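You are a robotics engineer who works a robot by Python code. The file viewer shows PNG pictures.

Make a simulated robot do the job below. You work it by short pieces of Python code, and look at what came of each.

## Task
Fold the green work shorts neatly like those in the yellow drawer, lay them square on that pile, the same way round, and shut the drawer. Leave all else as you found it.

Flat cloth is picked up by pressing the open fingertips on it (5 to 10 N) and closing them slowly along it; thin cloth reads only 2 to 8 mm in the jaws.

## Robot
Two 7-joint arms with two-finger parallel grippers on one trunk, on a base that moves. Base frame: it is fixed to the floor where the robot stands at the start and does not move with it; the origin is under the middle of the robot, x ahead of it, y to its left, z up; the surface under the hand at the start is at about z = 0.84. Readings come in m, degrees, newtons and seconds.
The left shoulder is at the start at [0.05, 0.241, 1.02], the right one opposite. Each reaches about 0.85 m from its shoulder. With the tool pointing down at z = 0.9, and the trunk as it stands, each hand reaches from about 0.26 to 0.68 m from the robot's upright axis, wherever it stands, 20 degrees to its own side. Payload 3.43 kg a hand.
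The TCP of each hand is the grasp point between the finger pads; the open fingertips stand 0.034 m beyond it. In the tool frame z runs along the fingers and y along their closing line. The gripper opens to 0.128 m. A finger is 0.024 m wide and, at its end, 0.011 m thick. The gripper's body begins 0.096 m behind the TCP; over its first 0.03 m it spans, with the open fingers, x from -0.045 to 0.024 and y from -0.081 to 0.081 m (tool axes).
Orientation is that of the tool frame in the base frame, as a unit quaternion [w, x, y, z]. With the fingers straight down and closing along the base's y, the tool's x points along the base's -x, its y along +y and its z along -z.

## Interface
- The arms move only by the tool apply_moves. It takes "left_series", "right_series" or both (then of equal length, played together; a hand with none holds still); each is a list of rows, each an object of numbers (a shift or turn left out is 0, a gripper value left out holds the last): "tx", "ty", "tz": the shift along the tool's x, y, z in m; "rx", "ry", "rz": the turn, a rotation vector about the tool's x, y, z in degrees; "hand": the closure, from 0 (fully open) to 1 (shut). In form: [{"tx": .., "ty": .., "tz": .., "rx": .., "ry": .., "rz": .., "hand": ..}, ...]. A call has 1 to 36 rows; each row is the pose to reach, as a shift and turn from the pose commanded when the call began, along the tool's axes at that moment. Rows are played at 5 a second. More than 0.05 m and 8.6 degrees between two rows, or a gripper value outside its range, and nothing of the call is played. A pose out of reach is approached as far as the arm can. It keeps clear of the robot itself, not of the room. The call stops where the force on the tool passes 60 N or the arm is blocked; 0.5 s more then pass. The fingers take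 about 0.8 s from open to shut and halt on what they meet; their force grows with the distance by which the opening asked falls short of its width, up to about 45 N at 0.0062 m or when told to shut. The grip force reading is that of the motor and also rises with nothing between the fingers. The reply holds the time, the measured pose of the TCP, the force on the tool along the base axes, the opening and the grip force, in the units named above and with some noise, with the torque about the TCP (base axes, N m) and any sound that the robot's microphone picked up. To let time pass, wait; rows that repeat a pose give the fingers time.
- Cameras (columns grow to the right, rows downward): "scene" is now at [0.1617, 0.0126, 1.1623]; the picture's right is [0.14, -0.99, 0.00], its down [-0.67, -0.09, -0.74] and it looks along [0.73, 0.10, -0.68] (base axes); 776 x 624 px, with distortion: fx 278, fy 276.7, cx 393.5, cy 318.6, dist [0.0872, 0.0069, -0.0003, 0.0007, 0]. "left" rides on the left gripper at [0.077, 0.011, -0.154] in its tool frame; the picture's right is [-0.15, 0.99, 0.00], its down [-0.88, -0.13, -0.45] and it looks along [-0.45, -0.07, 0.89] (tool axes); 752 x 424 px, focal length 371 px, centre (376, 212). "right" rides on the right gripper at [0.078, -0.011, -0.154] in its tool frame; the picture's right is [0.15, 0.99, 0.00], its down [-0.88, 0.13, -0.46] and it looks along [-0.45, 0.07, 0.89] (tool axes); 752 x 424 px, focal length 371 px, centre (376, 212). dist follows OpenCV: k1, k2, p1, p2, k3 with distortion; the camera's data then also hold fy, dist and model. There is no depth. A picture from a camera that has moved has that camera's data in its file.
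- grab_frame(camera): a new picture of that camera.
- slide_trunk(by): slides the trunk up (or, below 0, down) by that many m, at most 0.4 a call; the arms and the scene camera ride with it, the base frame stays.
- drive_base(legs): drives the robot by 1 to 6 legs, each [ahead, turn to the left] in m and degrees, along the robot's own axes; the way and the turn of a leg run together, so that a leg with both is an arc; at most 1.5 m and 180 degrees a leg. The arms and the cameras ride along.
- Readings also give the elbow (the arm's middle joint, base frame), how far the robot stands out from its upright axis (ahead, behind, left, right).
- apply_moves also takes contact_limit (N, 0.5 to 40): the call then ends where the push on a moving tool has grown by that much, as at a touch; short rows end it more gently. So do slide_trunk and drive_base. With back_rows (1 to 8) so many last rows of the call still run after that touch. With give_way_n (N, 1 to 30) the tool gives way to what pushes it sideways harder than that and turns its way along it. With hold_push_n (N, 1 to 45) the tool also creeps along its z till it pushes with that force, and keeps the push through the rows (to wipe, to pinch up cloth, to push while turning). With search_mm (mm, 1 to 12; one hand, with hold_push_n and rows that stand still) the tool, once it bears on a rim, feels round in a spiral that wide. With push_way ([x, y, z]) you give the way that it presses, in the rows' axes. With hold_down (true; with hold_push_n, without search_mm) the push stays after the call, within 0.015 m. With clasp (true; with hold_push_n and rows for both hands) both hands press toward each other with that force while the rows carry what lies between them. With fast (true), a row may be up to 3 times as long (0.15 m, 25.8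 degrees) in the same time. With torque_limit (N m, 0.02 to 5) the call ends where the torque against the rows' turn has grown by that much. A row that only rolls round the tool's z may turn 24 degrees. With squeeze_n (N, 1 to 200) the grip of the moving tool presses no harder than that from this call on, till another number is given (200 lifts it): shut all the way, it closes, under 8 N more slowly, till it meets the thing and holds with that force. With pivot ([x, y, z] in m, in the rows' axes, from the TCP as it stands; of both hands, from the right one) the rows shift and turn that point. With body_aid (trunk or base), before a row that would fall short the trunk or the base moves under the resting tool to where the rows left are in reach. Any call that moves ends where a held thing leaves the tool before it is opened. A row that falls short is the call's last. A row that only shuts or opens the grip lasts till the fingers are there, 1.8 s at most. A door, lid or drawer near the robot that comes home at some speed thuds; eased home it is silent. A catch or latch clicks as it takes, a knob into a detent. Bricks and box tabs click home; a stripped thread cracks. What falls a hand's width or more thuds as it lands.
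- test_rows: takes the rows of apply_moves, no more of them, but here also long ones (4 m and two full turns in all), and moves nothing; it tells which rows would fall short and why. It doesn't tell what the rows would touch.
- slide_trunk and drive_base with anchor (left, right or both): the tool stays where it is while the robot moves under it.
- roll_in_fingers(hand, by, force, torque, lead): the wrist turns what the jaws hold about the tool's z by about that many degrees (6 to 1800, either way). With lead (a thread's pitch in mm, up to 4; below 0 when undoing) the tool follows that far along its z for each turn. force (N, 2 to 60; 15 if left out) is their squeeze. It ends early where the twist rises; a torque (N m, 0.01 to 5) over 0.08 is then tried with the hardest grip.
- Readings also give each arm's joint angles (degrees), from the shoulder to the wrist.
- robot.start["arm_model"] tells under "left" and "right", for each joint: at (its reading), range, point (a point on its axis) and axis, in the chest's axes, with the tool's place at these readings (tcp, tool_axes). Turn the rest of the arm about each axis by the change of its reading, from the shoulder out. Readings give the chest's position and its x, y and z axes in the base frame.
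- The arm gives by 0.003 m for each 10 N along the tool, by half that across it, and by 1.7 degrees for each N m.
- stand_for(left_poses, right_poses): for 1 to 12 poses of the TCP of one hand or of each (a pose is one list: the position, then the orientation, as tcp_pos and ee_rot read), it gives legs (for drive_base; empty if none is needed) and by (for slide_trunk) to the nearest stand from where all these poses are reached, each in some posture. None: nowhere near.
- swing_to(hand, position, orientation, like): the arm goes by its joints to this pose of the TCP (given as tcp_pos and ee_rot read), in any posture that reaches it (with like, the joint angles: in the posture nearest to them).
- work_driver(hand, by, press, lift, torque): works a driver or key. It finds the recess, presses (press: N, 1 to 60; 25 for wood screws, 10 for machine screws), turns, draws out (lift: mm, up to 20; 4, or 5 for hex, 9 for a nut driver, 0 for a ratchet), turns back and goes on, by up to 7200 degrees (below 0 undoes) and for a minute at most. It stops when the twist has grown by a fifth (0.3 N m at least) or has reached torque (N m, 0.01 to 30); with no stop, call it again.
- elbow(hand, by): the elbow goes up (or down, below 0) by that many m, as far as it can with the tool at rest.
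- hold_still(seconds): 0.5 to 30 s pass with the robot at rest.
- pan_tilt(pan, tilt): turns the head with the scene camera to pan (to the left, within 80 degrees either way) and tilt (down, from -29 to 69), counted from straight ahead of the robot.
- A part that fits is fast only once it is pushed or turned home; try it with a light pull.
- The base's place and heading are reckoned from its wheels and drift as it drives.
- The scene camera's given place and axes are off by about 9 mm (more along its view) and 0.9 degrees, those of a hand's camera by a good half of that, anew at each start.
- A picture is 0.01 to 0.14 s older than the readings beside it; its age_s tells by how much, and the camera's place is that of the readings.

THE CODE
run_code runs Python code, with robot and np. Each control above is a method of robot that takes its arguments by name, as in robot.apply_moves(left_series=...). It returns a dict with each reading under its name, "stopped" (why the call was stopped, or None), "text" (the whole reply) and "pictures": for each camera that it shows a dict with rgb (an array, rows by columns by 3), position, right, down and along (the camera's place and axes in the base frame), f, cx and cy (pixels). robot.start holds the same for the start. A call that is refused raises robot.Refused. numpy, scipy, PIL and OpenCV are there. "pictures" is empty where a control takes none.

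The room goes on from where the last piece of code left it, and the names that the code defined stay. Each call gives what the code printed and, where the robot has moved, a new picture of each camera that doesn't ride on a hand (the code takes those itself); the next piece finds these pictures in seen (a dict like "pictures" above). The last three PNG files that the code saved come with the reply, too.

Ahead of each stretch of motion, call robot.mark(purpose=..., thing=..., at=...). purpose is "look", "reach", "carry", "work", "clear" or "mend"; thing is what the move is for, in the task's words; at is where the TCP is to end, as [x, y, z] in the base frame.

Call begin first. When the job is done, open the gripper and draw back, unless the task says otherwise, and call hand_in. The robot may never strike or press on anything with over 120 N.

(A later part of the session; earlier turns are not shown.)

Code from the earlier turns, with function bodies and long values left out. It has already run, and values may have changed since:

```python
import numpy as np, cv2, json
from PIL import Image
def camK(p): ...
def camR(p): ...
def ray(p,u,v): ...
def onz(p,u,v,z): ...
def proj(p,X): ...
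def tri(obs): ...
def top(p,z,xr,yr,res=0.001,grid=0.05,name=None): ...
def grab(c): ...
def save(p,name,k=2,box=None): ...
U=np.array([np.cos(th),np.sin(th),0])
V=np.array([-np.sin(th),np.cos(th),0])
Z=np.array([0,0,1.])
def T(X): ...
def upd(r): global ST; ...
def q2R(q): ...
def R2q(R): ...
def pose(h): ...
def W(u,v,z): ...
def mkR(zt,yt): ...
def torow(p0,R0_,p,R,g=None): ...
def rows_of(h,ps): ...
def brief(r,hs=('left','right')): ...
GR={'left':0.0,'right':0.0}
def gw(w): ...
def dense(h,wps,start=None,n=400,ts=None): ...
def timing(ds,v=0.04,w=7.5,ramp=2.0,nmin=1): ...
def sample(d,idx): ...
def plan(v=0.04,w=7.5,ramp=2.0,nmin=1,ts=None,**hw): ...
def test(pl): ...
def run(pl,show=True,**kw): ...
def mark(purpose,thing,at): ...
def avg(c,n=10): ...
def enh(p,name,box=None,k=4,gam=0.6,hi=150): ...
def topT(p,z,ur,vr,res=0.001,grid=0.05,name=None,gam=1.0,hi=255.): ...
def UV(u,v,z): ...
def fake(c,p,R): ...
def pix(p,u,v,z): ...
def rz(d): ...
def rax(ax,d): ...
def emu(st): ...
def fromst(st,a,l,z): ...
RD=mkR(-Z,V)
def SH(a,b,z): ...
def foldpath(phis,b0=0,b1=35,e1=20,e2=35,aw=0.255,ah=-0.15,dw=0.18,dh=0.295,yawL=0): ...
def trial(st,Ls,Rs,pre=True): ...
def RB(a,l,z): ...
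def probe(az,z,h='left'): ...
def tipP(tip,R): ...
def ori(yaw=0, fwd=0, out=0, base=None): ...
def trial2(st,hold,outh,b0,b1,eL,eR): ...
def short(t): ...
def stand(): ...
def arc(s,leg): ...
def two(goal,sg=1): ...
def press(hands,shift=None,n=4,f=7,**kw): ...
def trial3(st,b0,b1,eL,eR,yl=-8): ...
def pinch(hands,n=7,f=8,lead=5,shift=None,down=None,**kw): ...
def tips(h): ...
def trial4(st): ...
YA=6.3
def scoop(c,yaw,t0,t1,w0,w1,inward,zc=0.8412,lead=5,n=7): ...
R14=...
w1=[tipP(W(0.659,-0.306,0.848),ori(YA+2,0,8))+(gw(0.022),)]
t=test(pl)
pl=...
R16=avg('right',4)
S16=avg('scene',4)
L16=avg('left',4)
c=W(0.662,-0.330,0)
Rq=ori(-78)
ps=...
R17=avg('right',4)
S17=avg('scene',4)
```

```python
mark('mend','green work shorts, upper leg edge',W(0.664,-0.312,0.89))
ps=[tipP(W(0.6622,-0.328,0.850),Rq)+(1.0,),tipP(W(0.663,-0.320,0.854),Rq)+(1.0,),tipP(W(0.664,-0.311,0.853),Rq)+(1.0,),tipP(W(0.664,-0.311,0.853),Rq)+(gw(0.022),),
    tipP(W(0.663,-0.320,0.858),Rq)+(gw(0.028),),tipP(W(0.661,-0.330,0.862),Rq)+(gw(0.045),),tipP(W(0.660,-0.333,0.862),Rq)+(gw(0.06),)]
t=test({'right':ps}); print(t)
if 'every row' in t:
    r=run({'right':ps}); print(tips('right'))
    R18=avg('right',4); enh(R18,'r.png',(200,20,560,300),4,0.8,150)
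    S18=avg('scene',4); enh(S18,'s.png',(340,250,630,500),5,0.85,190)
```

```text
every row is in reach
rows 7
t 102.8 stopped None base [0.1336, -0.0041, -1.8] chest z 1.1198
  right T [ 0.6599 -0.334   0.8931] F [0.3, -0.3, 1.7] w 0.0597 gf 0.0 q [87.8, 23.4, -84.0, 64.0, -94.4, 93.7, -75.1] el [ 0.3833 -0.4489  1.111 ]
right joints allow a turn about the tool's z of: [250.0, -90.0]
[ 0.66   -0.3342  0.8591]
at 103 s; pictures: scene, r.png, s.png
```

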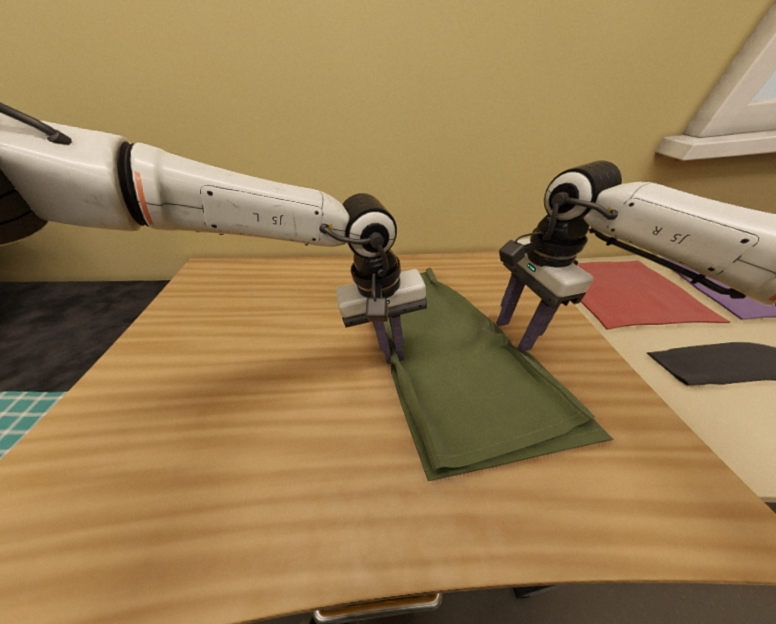

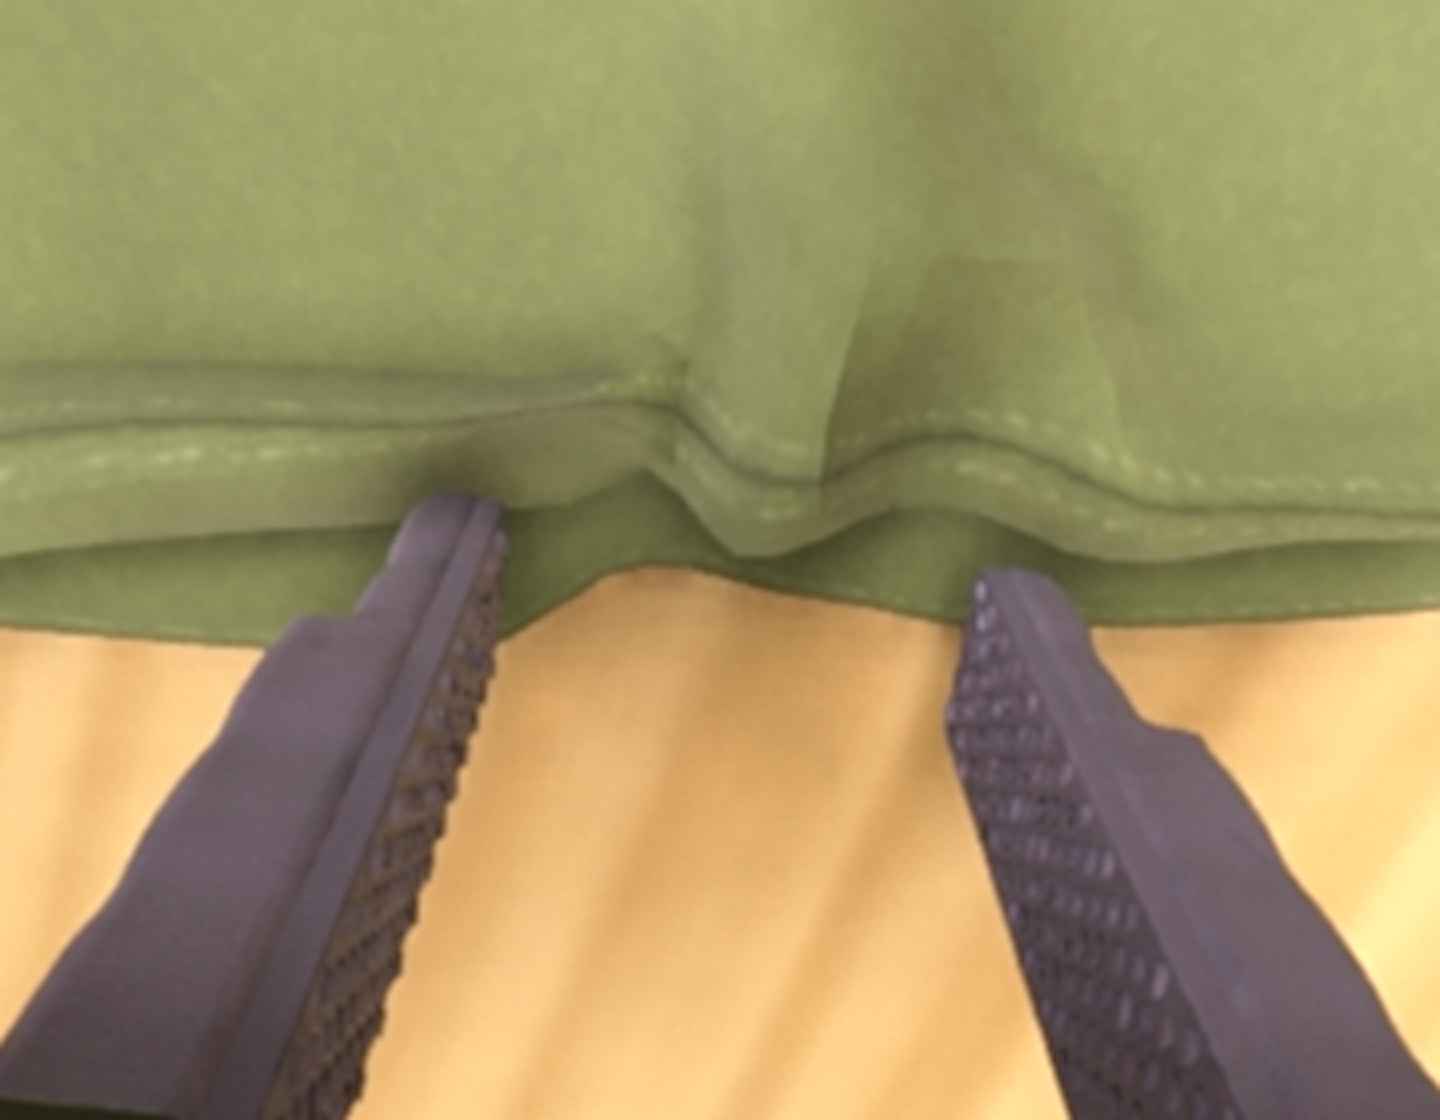

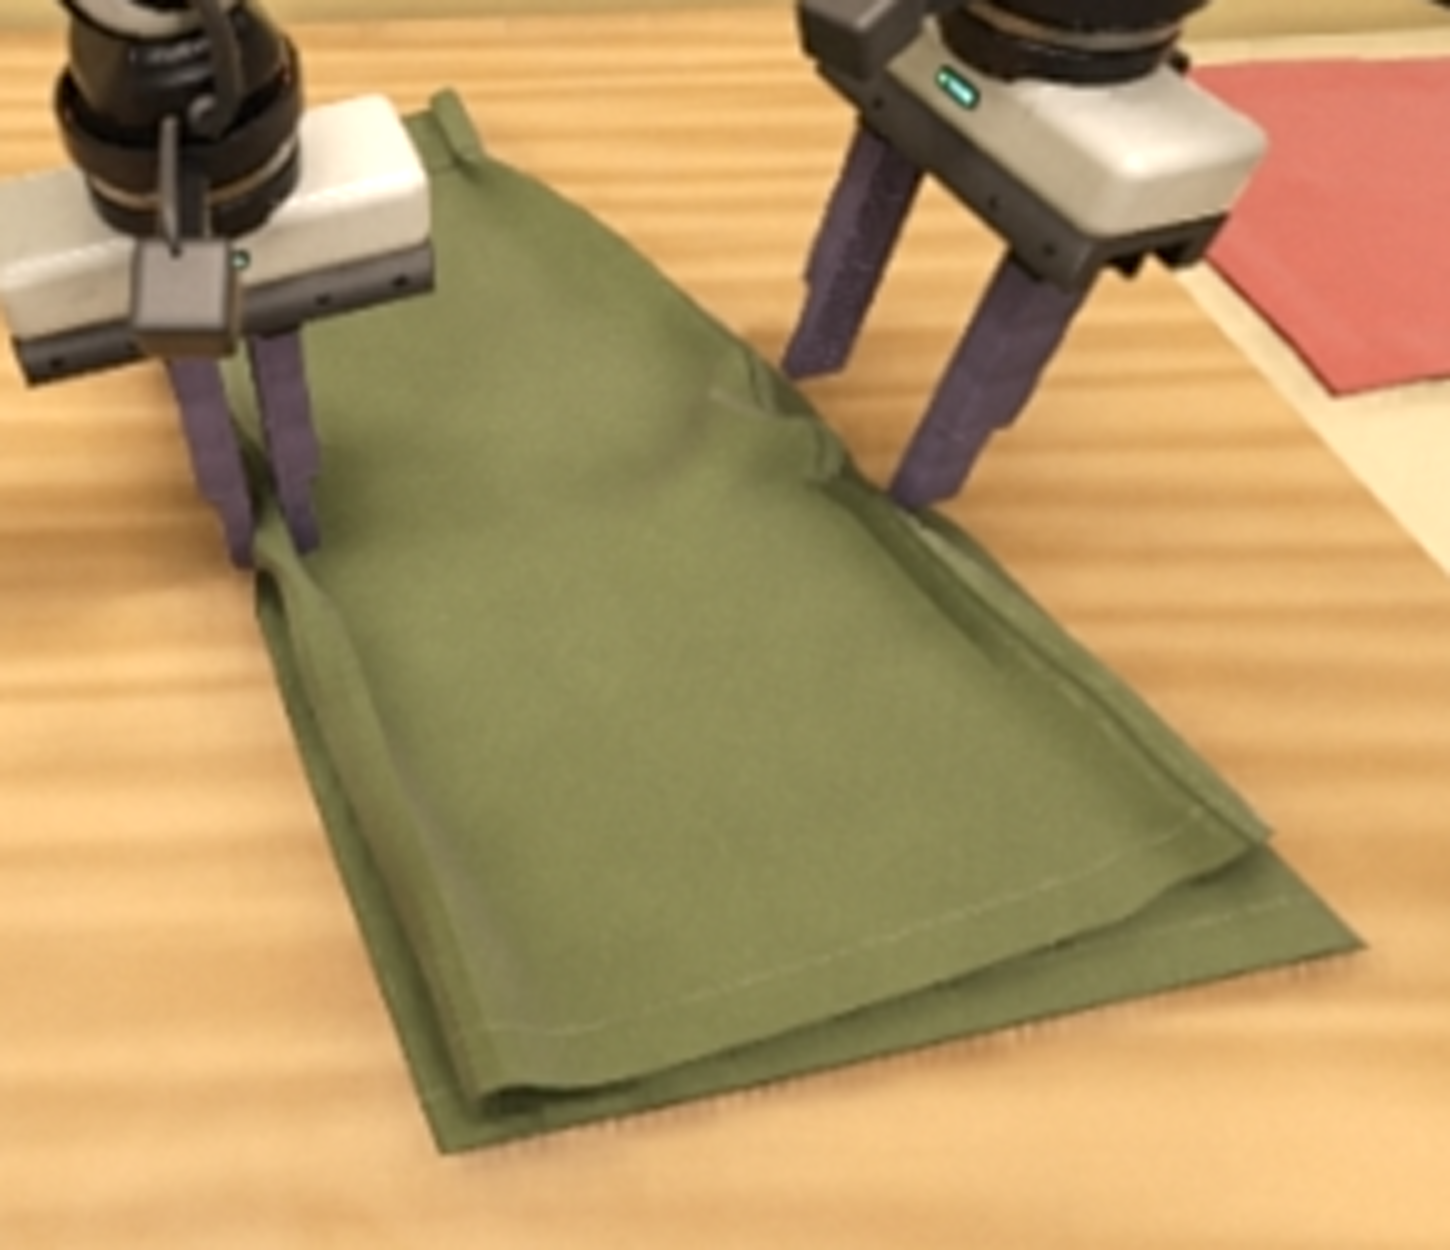

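```python
c=W(0.6615,-0.339,0); Rq=ori(-71)
mark('work','green work shorts, lower leg edge',c+0.876*Z)
ps=[tipP(c+z*Z,R_)+(gw(0.06),) for z,R_ in ((0.858,ori(-74)),(0.852,Rq),(0.844,Rq),(0.8402,Rq))]
r=run({'right':ps}); print(tips('right'),r['right_torque'])
R19=avg('right',4); enh(R19,'r.png',(200,20,560,300),4,0.8,150)
S19=avg('scene',4); enh(S19,'s.png',(460,300,580,400),10,0.8,170)
```

```text
rows 4
t 103.8 stopped None base [0.1336, -0.0041, -1.8] chest z 1.1199
  right T [ 0.6617 -0.3387  0.8762] F [1.7, -1.5, 6.2] w 0.0597 gf 0.2 q [86.3, 23.5, -84.5, 62.6, -94.7, 92.0, -84.0] el [ 0.3831 -0.4498  1.103 ]
right joints allow a turn about the tool's z of: [260.0, -80.0]
[ 0.6617 -0.3386  0.8422] [-0.15, 0.47, 0.15]
at 104 s; pictures: scene, r.png, s.png
```

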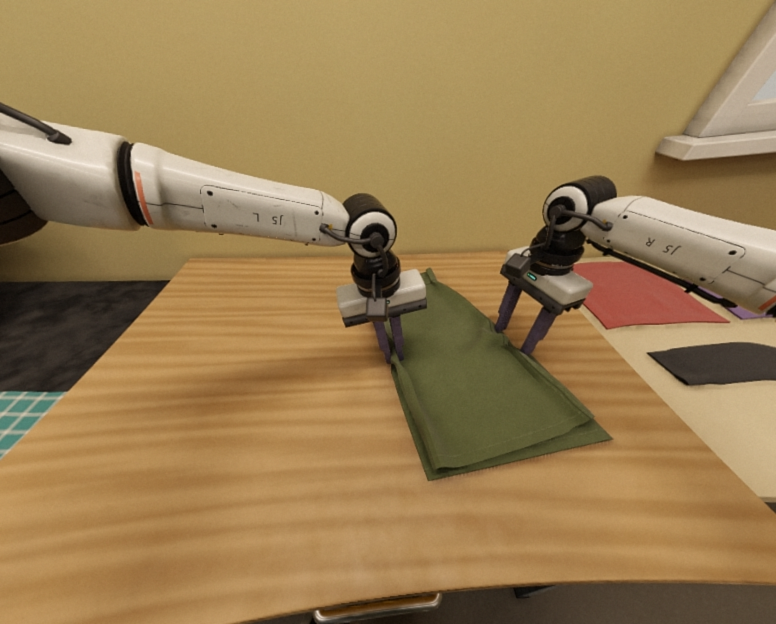

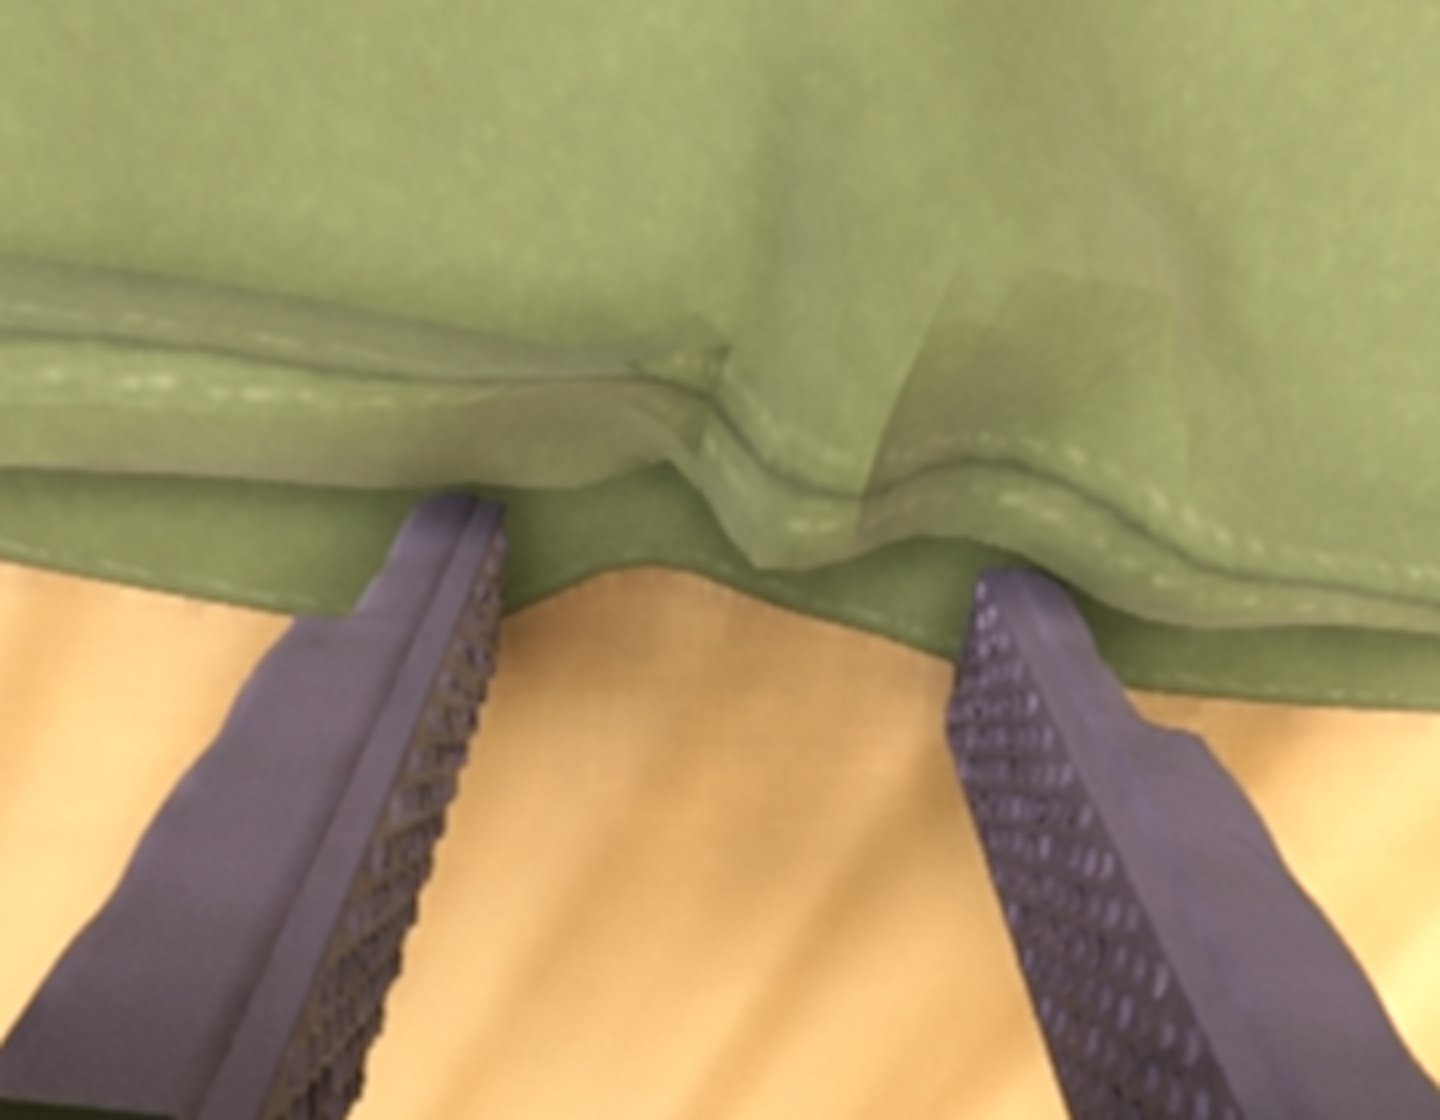

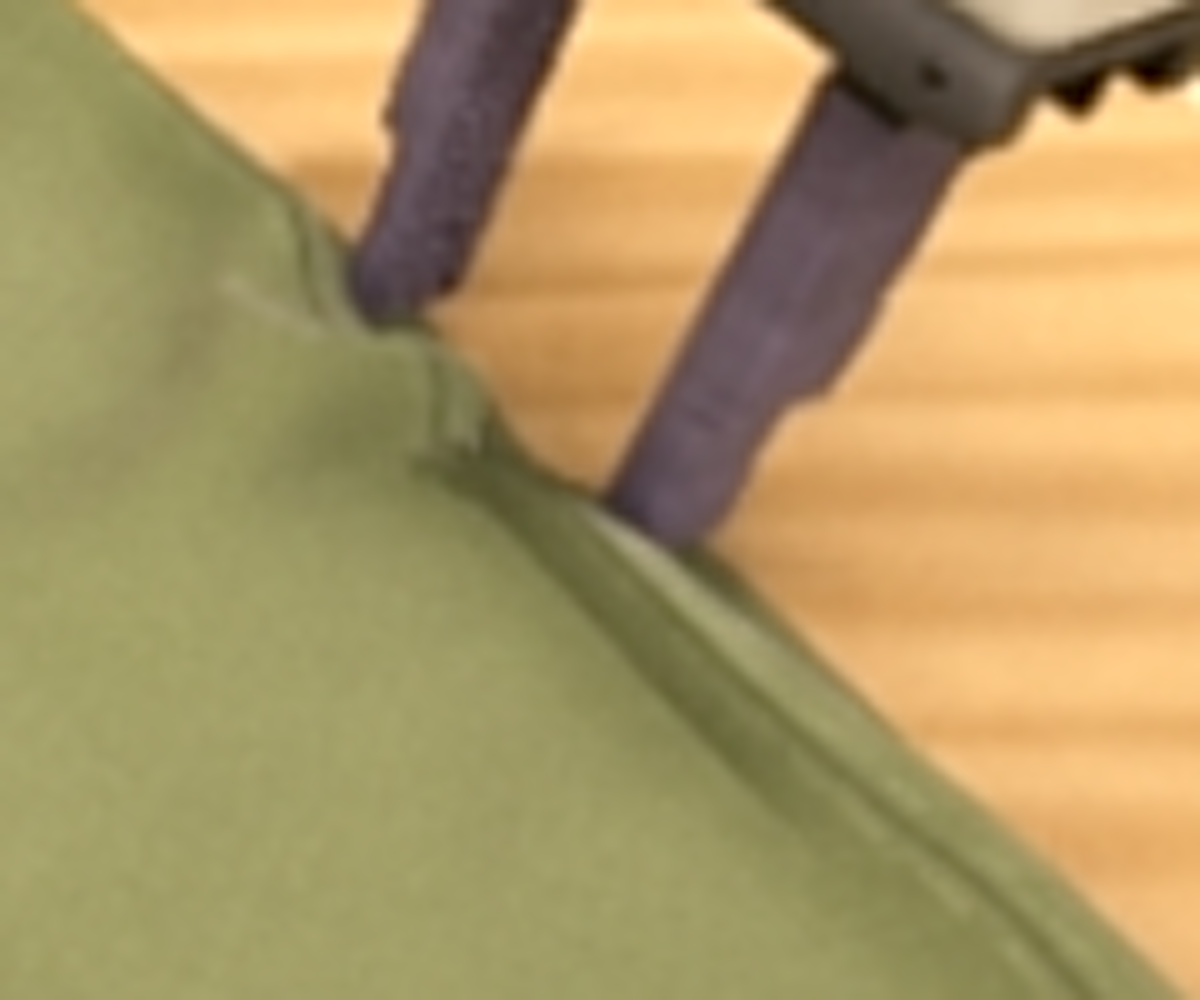

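```python
p,R=pose('right')
ps=[(p-0.0005*Z,R,gw(0.06))]*2+[(p-0.0005*Z,R,gw(0.06*(1-min(1,(i+1)/9)))) for i in range(10)]
r=run({'right':ps},hold_push_n=8); print(tips('right'))
R20=avg('right',4); enh(R20,'r.png',(200,20,560,300),4,0.8,150)
S20=avg('scene',4); enh(S20,'s.png',(340,250,630,500),5,0.85,190)
```

```text
rows 12
t 110.0 stopped None base [0.1336, -0.0041, -1.8] chest z 1.1199
  right T [ 0.6616 -0.3384  0.8761] F [-1.1, -1.3, 8.4] w 0.0029 gf 44.9 q [86.2, 23.6, -84.5, 62.9, -94.7, 91.8, -83.8] el [ 0.3821 -0.4496  1.103 ]
right joints allow a turn about the tool's z of: [260.0, -80.0]
[ 0.6617 -0.3383  0.8421]
at 110 s; pictures: scene, r.png, s.png
```

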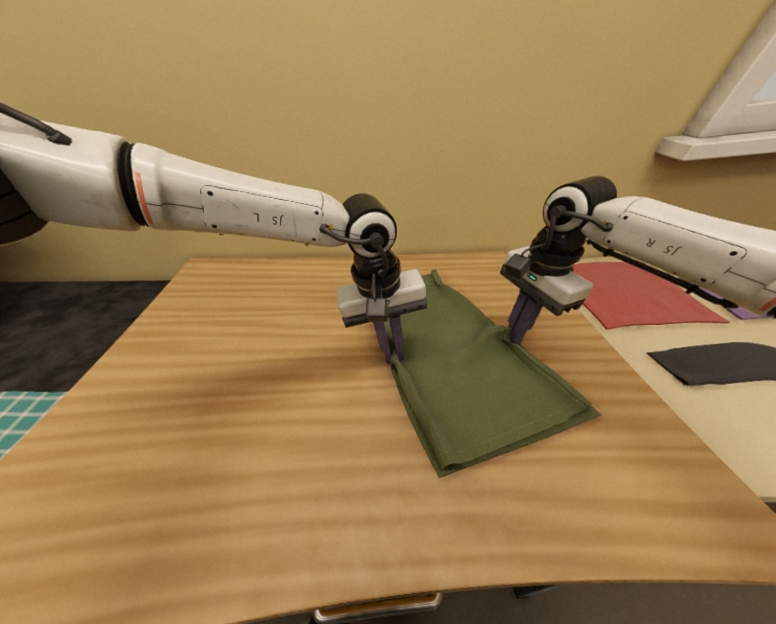

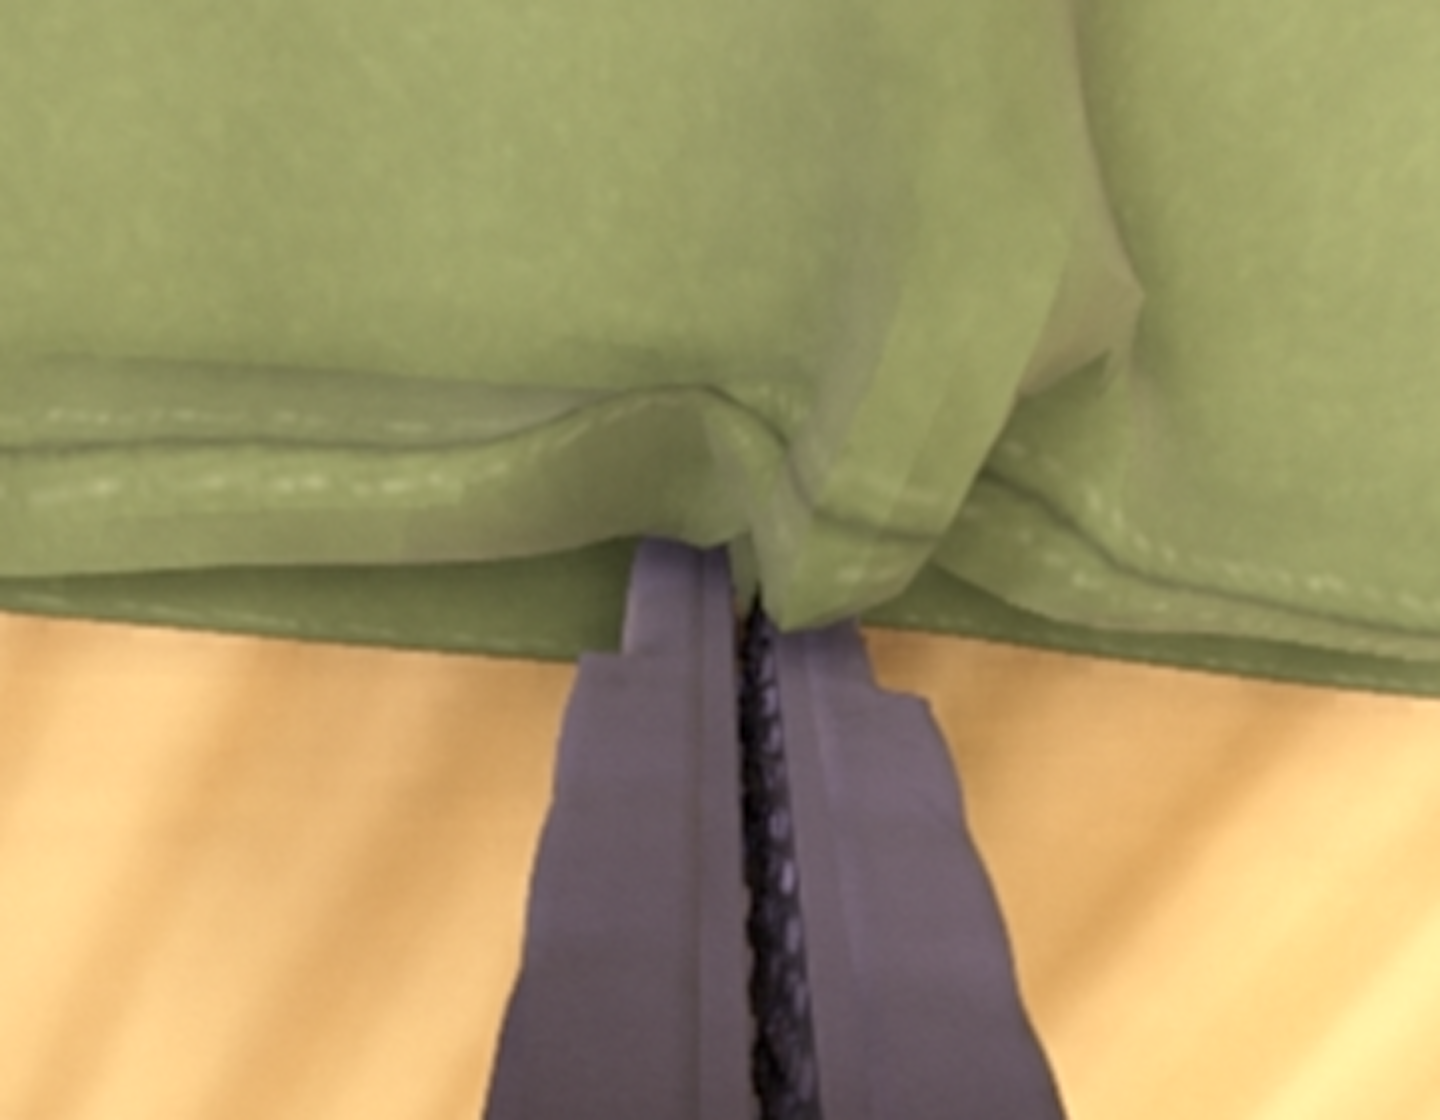

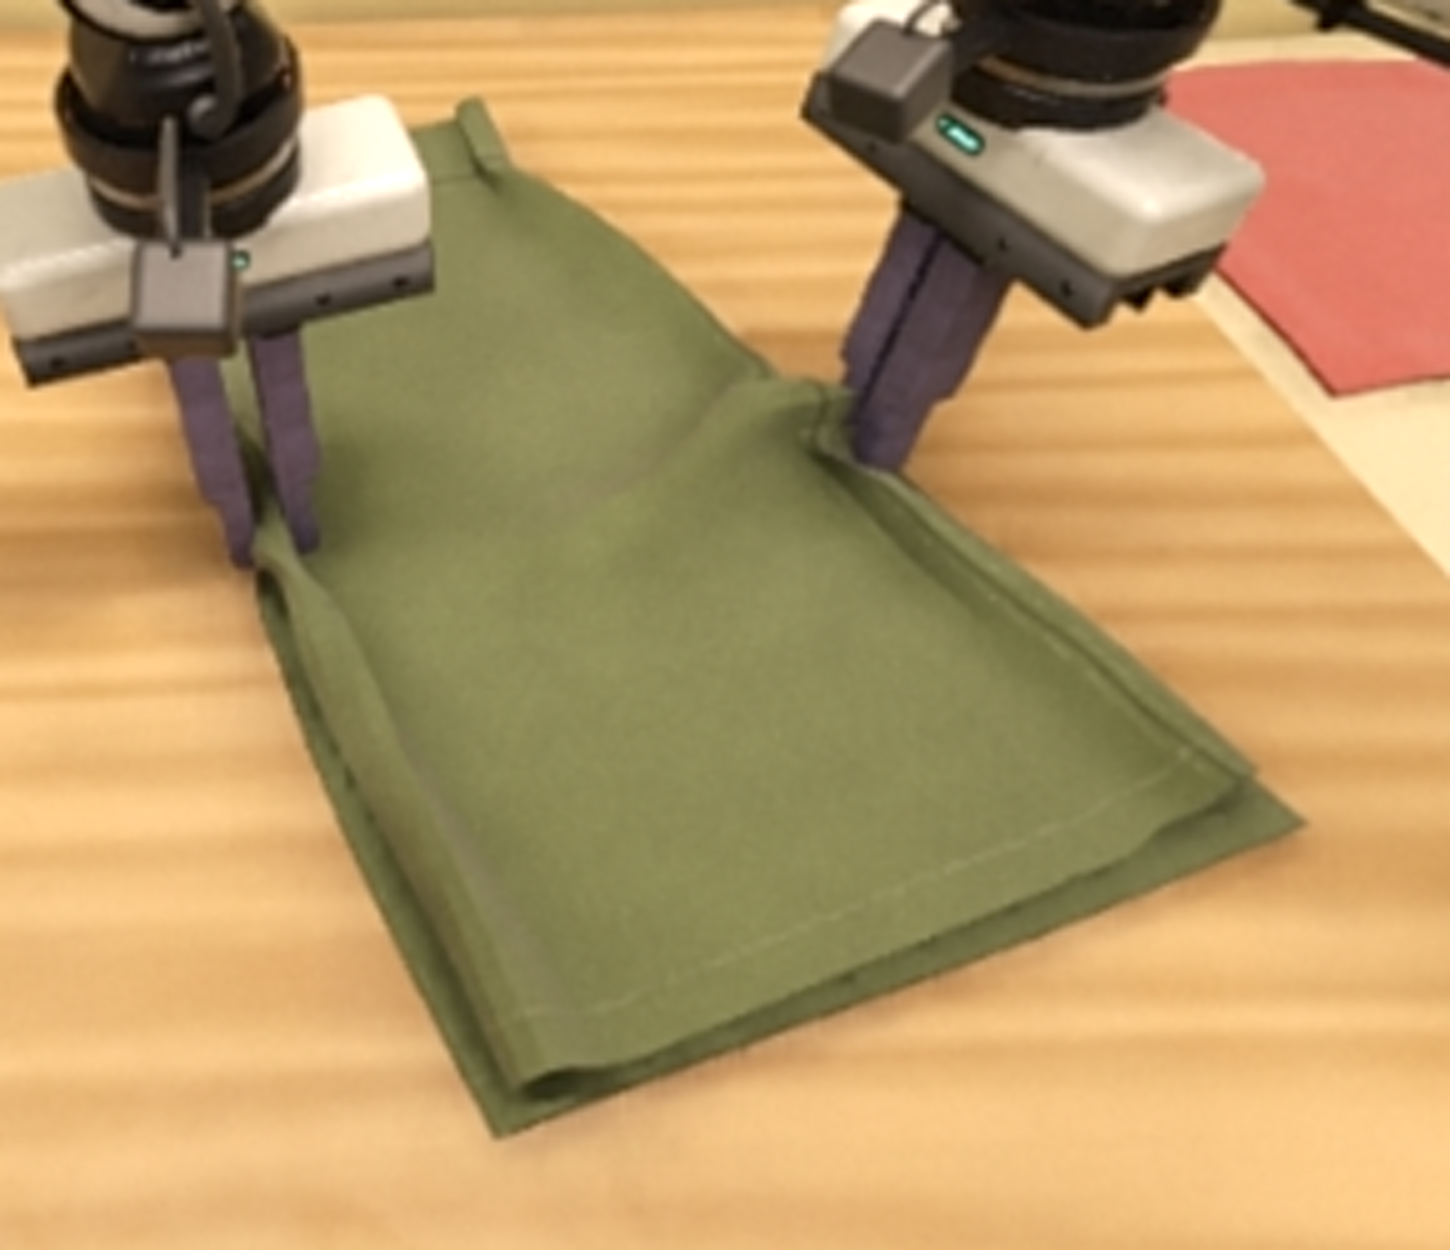

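```python
def ori2(yaw=0,fwd=0,out=0,spin=0): return rz(yaw)*rax(U,out)*rax(V,-fwd)*rz(spin)*RD
def both(u,v,z,yaw,fwd,d=0.24,oL=-8,oR=0,sp=-90):
    b=rz(yaw).apply(V); c=W(u,v,z)
    return tipP(c+b*d/2,ori2(yaw,fwd,oL)),tipP(c-b*d/2,ori2(yaw,fwd,oR,sp))
lift=[both(0.649,-0.217,0.90,6,3,0.243,sp=-80),both(0.647,-0.215,0.97,5,12,0.241,sp=-85),both(0.635,-0.205,1.045,3,24),both(0.59,-0.19,1.09,0,35)]
print(short(robot.test_rows(left_series=rows_of('left',[x[0] for x in lift]),right_series=rows_of('right',[x[1] for x in lift]))['text']))
s=stand(); print(s,arc(s,(-0.21,13.6)))
for st in [(-0.08,-0.007,0,0),(-0.10,-0.005,0,0),(-0.08,-0.03,0,0)]:
  for f1 in (35,45):
    e=emu(st); lay=[lift[-1],both(0.53,-0.19,1.07,0,37),both(0.45,-0.19,0.99,0,40),both(0.38,-0.19,0.92,0,f1),both(0.305,-0.19,0.865,0,f1)]
    print(st,f1,short(robot.test_rows(left_series=rows_of('left',[lift[1][0]]+[e(*x[0]) for x in lay]),right_series=rows_of('right',[lift[1][1]]+[e(*x[1]) for x in lay]))['text']))
```

```text
every row is in reach
[  0.1299  -0.0313 -13.6   ] [-7.81335765e-02 -6.49349787e-03 -1.77635684e-15]
(-0.08, -0.007, 0, 0) 35 right hand would fall short: row 6 (row 6: joint 4 at its end (1 is at the shoulder); short by 0.048 m and 0.0 degrees; the last pose is in reach with the trunk moved by 0.1 m
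(-0.08, -0.007, 0, 0) 45 right hand would fall short: row 6 (row 6: joint 4 at its end (1 is at the shoulder); short by 0.094 m and 0.0 degrees; the last pose is in reach with the trunk moved by 0.1 m
(-0.1, -0.005, 0, 0) 35 right hand would fall short: row 6 (row 6: joint 4 at its end (1 is at the shoulder); short by 0.021 m and 0.0 degrees; the last pose is in reach with the trunk moved by 0.05 m
(-0.1, -0.005, 0, 0) 45 right hand would fall short: row 6 (row 6: joint 4 at its end (1 is at the shoulder); short by 0.066 m and 0.0 degrees; the last pose is in reach with the trunk moved by 0.1 m
(-0.08, -0.03, 0, 0) 35 right hand would fall short: row 6 (row 6: joint 4 at its end (1 is at the shoulder); short by 0.055 m and 0.0 degrees; the last pose is in reach with the trunk moved by 0.1 m
(-0.08, -0.03, 0, 0) 45 right hand would fall short: row 5, 6 (row 5: joint 4 at its end (1 is at the shoulder); short by 0.007 m and 0.0 degrees; the last pose is in reach with the trunk moved by -0.25 m
at 110 s; pictures: scene
```

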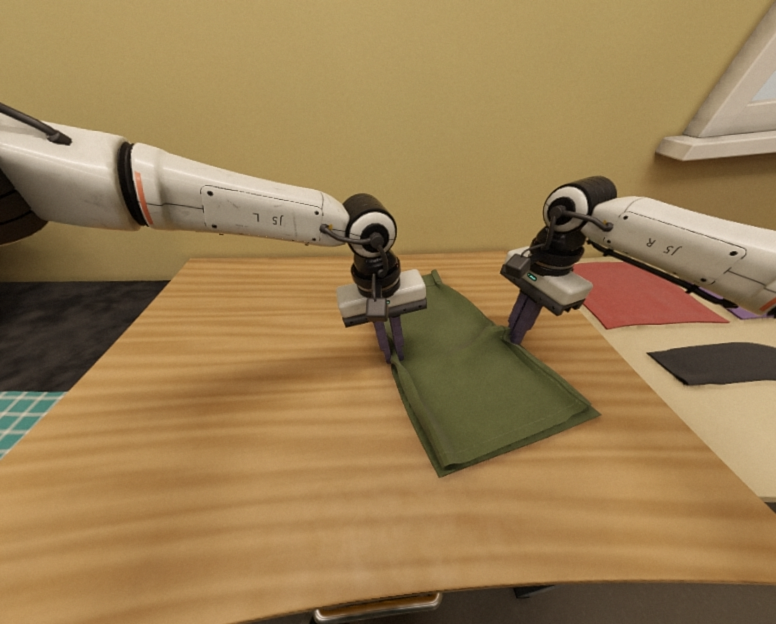

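```python
w=[both(0.649,-0.217,0.87,6,0,0.243,sp=-78),both(0.648,-0.216,0.925,6,5,0.241,sp=-83)]
pl=plan(v=0.02,w=5,left=[x[0] for x in w],right=[x[1] for x in w])
mark('work','green work shorts, cross fold',w[-1][1][0])
r=run(pl); print(tips('left'),tips('right'))
R21=avg('right',3); enh(R21,'r.png',None,2,0.8,160)
S21=avg('scene',3); enh(S21,'s.png',(340,220,630,470),5,0.85,190)
```

```text
rows 7
t 111.8 stopped None base [0.1336, -0.0041, -1.8] chest z 1.1198
  left T [ 0.6322 -0.0926  0.954 ] F [0.4, 0.0, -1.0] w 0.0041 gf 44.8 q [113.2, 22.4, -109.0, 91.4, -72.2, 72.0, -95.7] el [0.5269 0.224  1.23  ]
  right T [ 0.6584 -0.337   0.9549] F [0.3, -0.9, -0.4] w 0.0029 gf 44.9 q [92.8, 27.0, -81.1, 69.6, -92.9, 96.1, -74.2] el [ 0.3718 -0.4649  1.137 ]
left joints allow a turn about the tool's z of: [80.0, -290.0]  |right joints allow a turn about the tool's z of: [240.0, -90.0]
[ 0.6353 -0.0971  0.9204] [ 0.661  -0.3366  0.921 ]
at 112 s; pictures: scene, r.png, s.png
```

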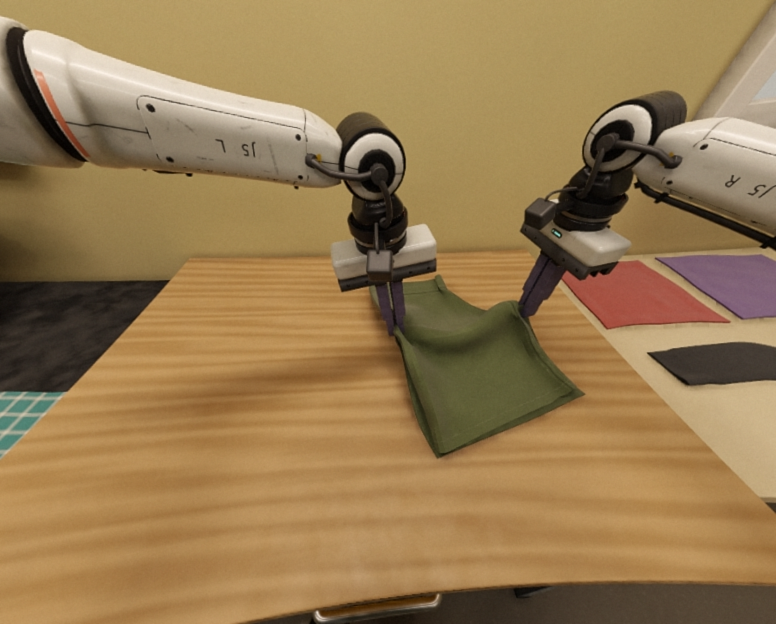

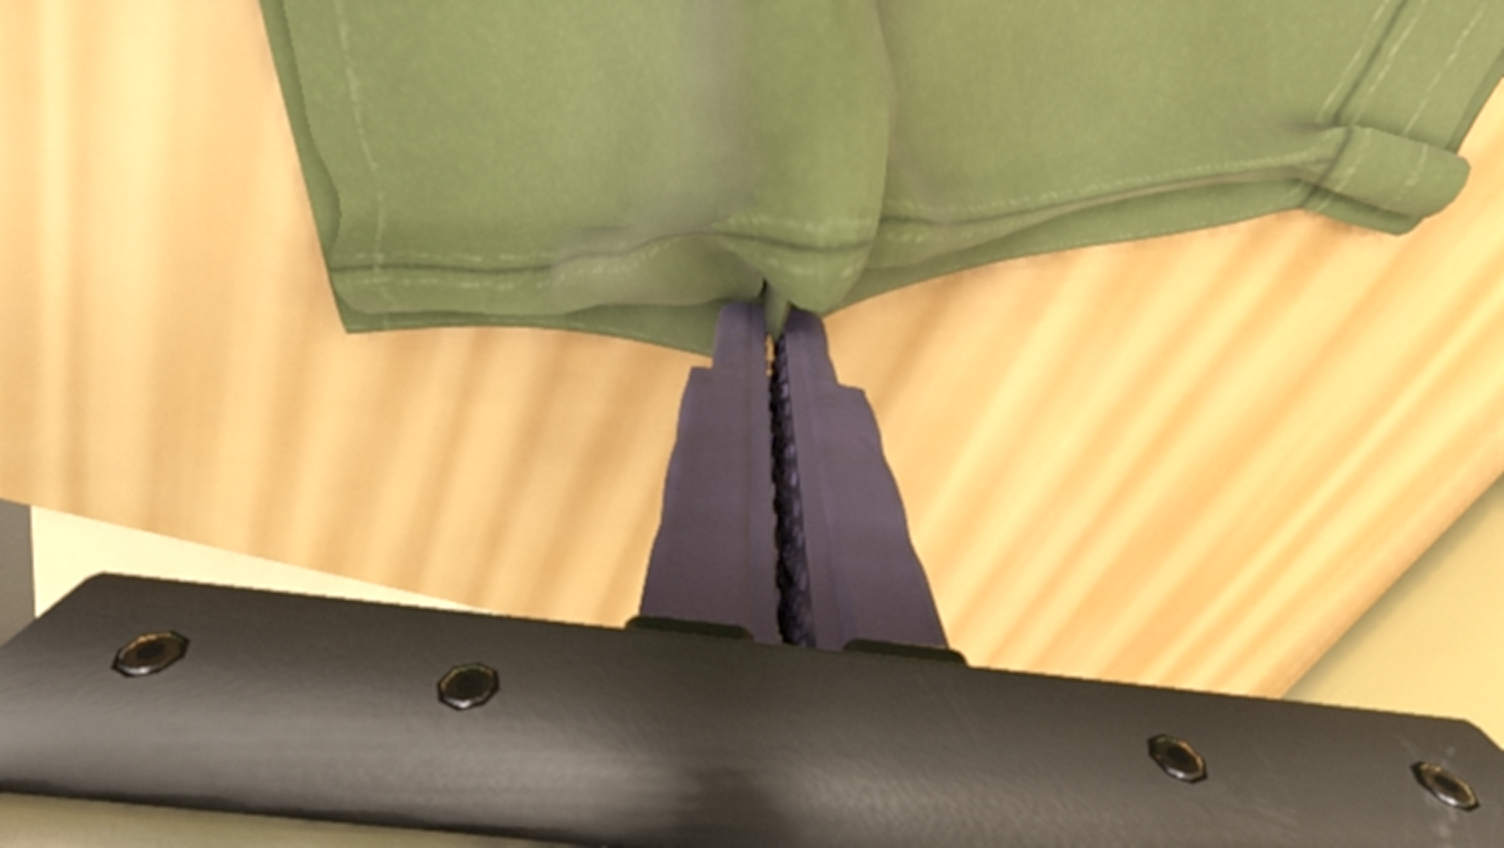

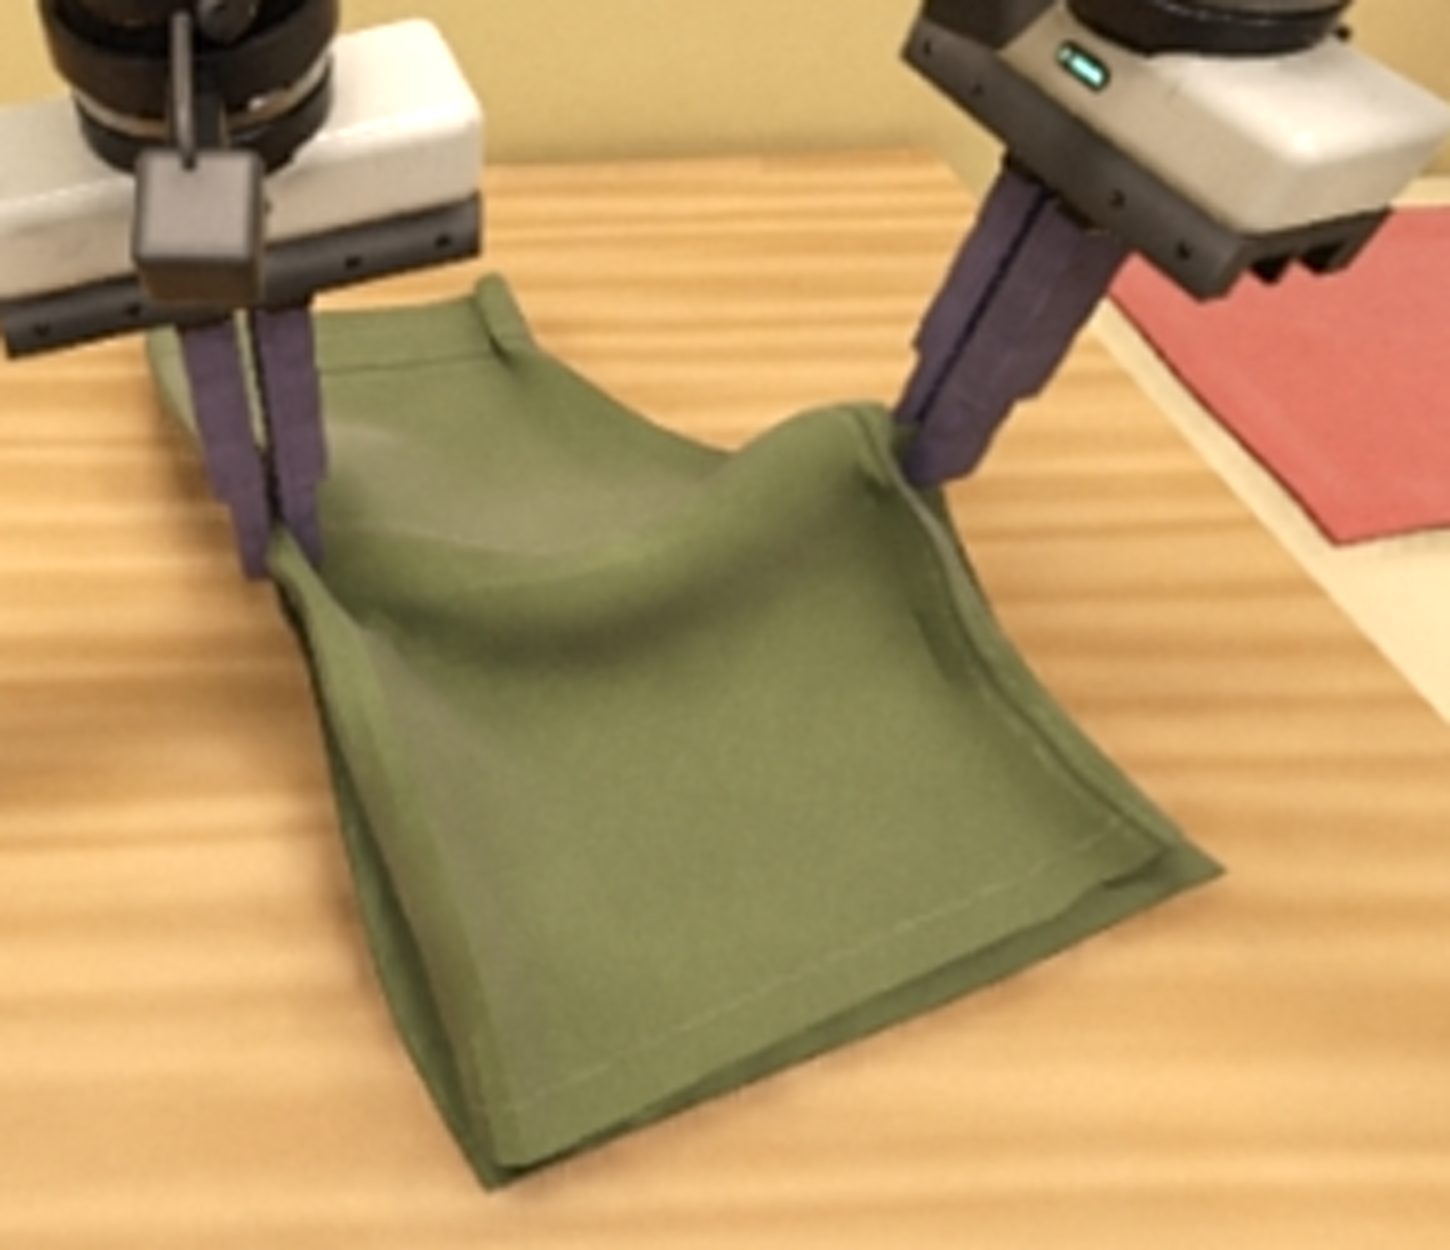

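```python
L21=avg('left',4); enh(L21,'l.png',None,2.2,0.85,200)
enh(S21,'s.png',(360,290,470,400),10,0.8,170)
```

```text
at 112 s; pictures: l.png, s.png
```

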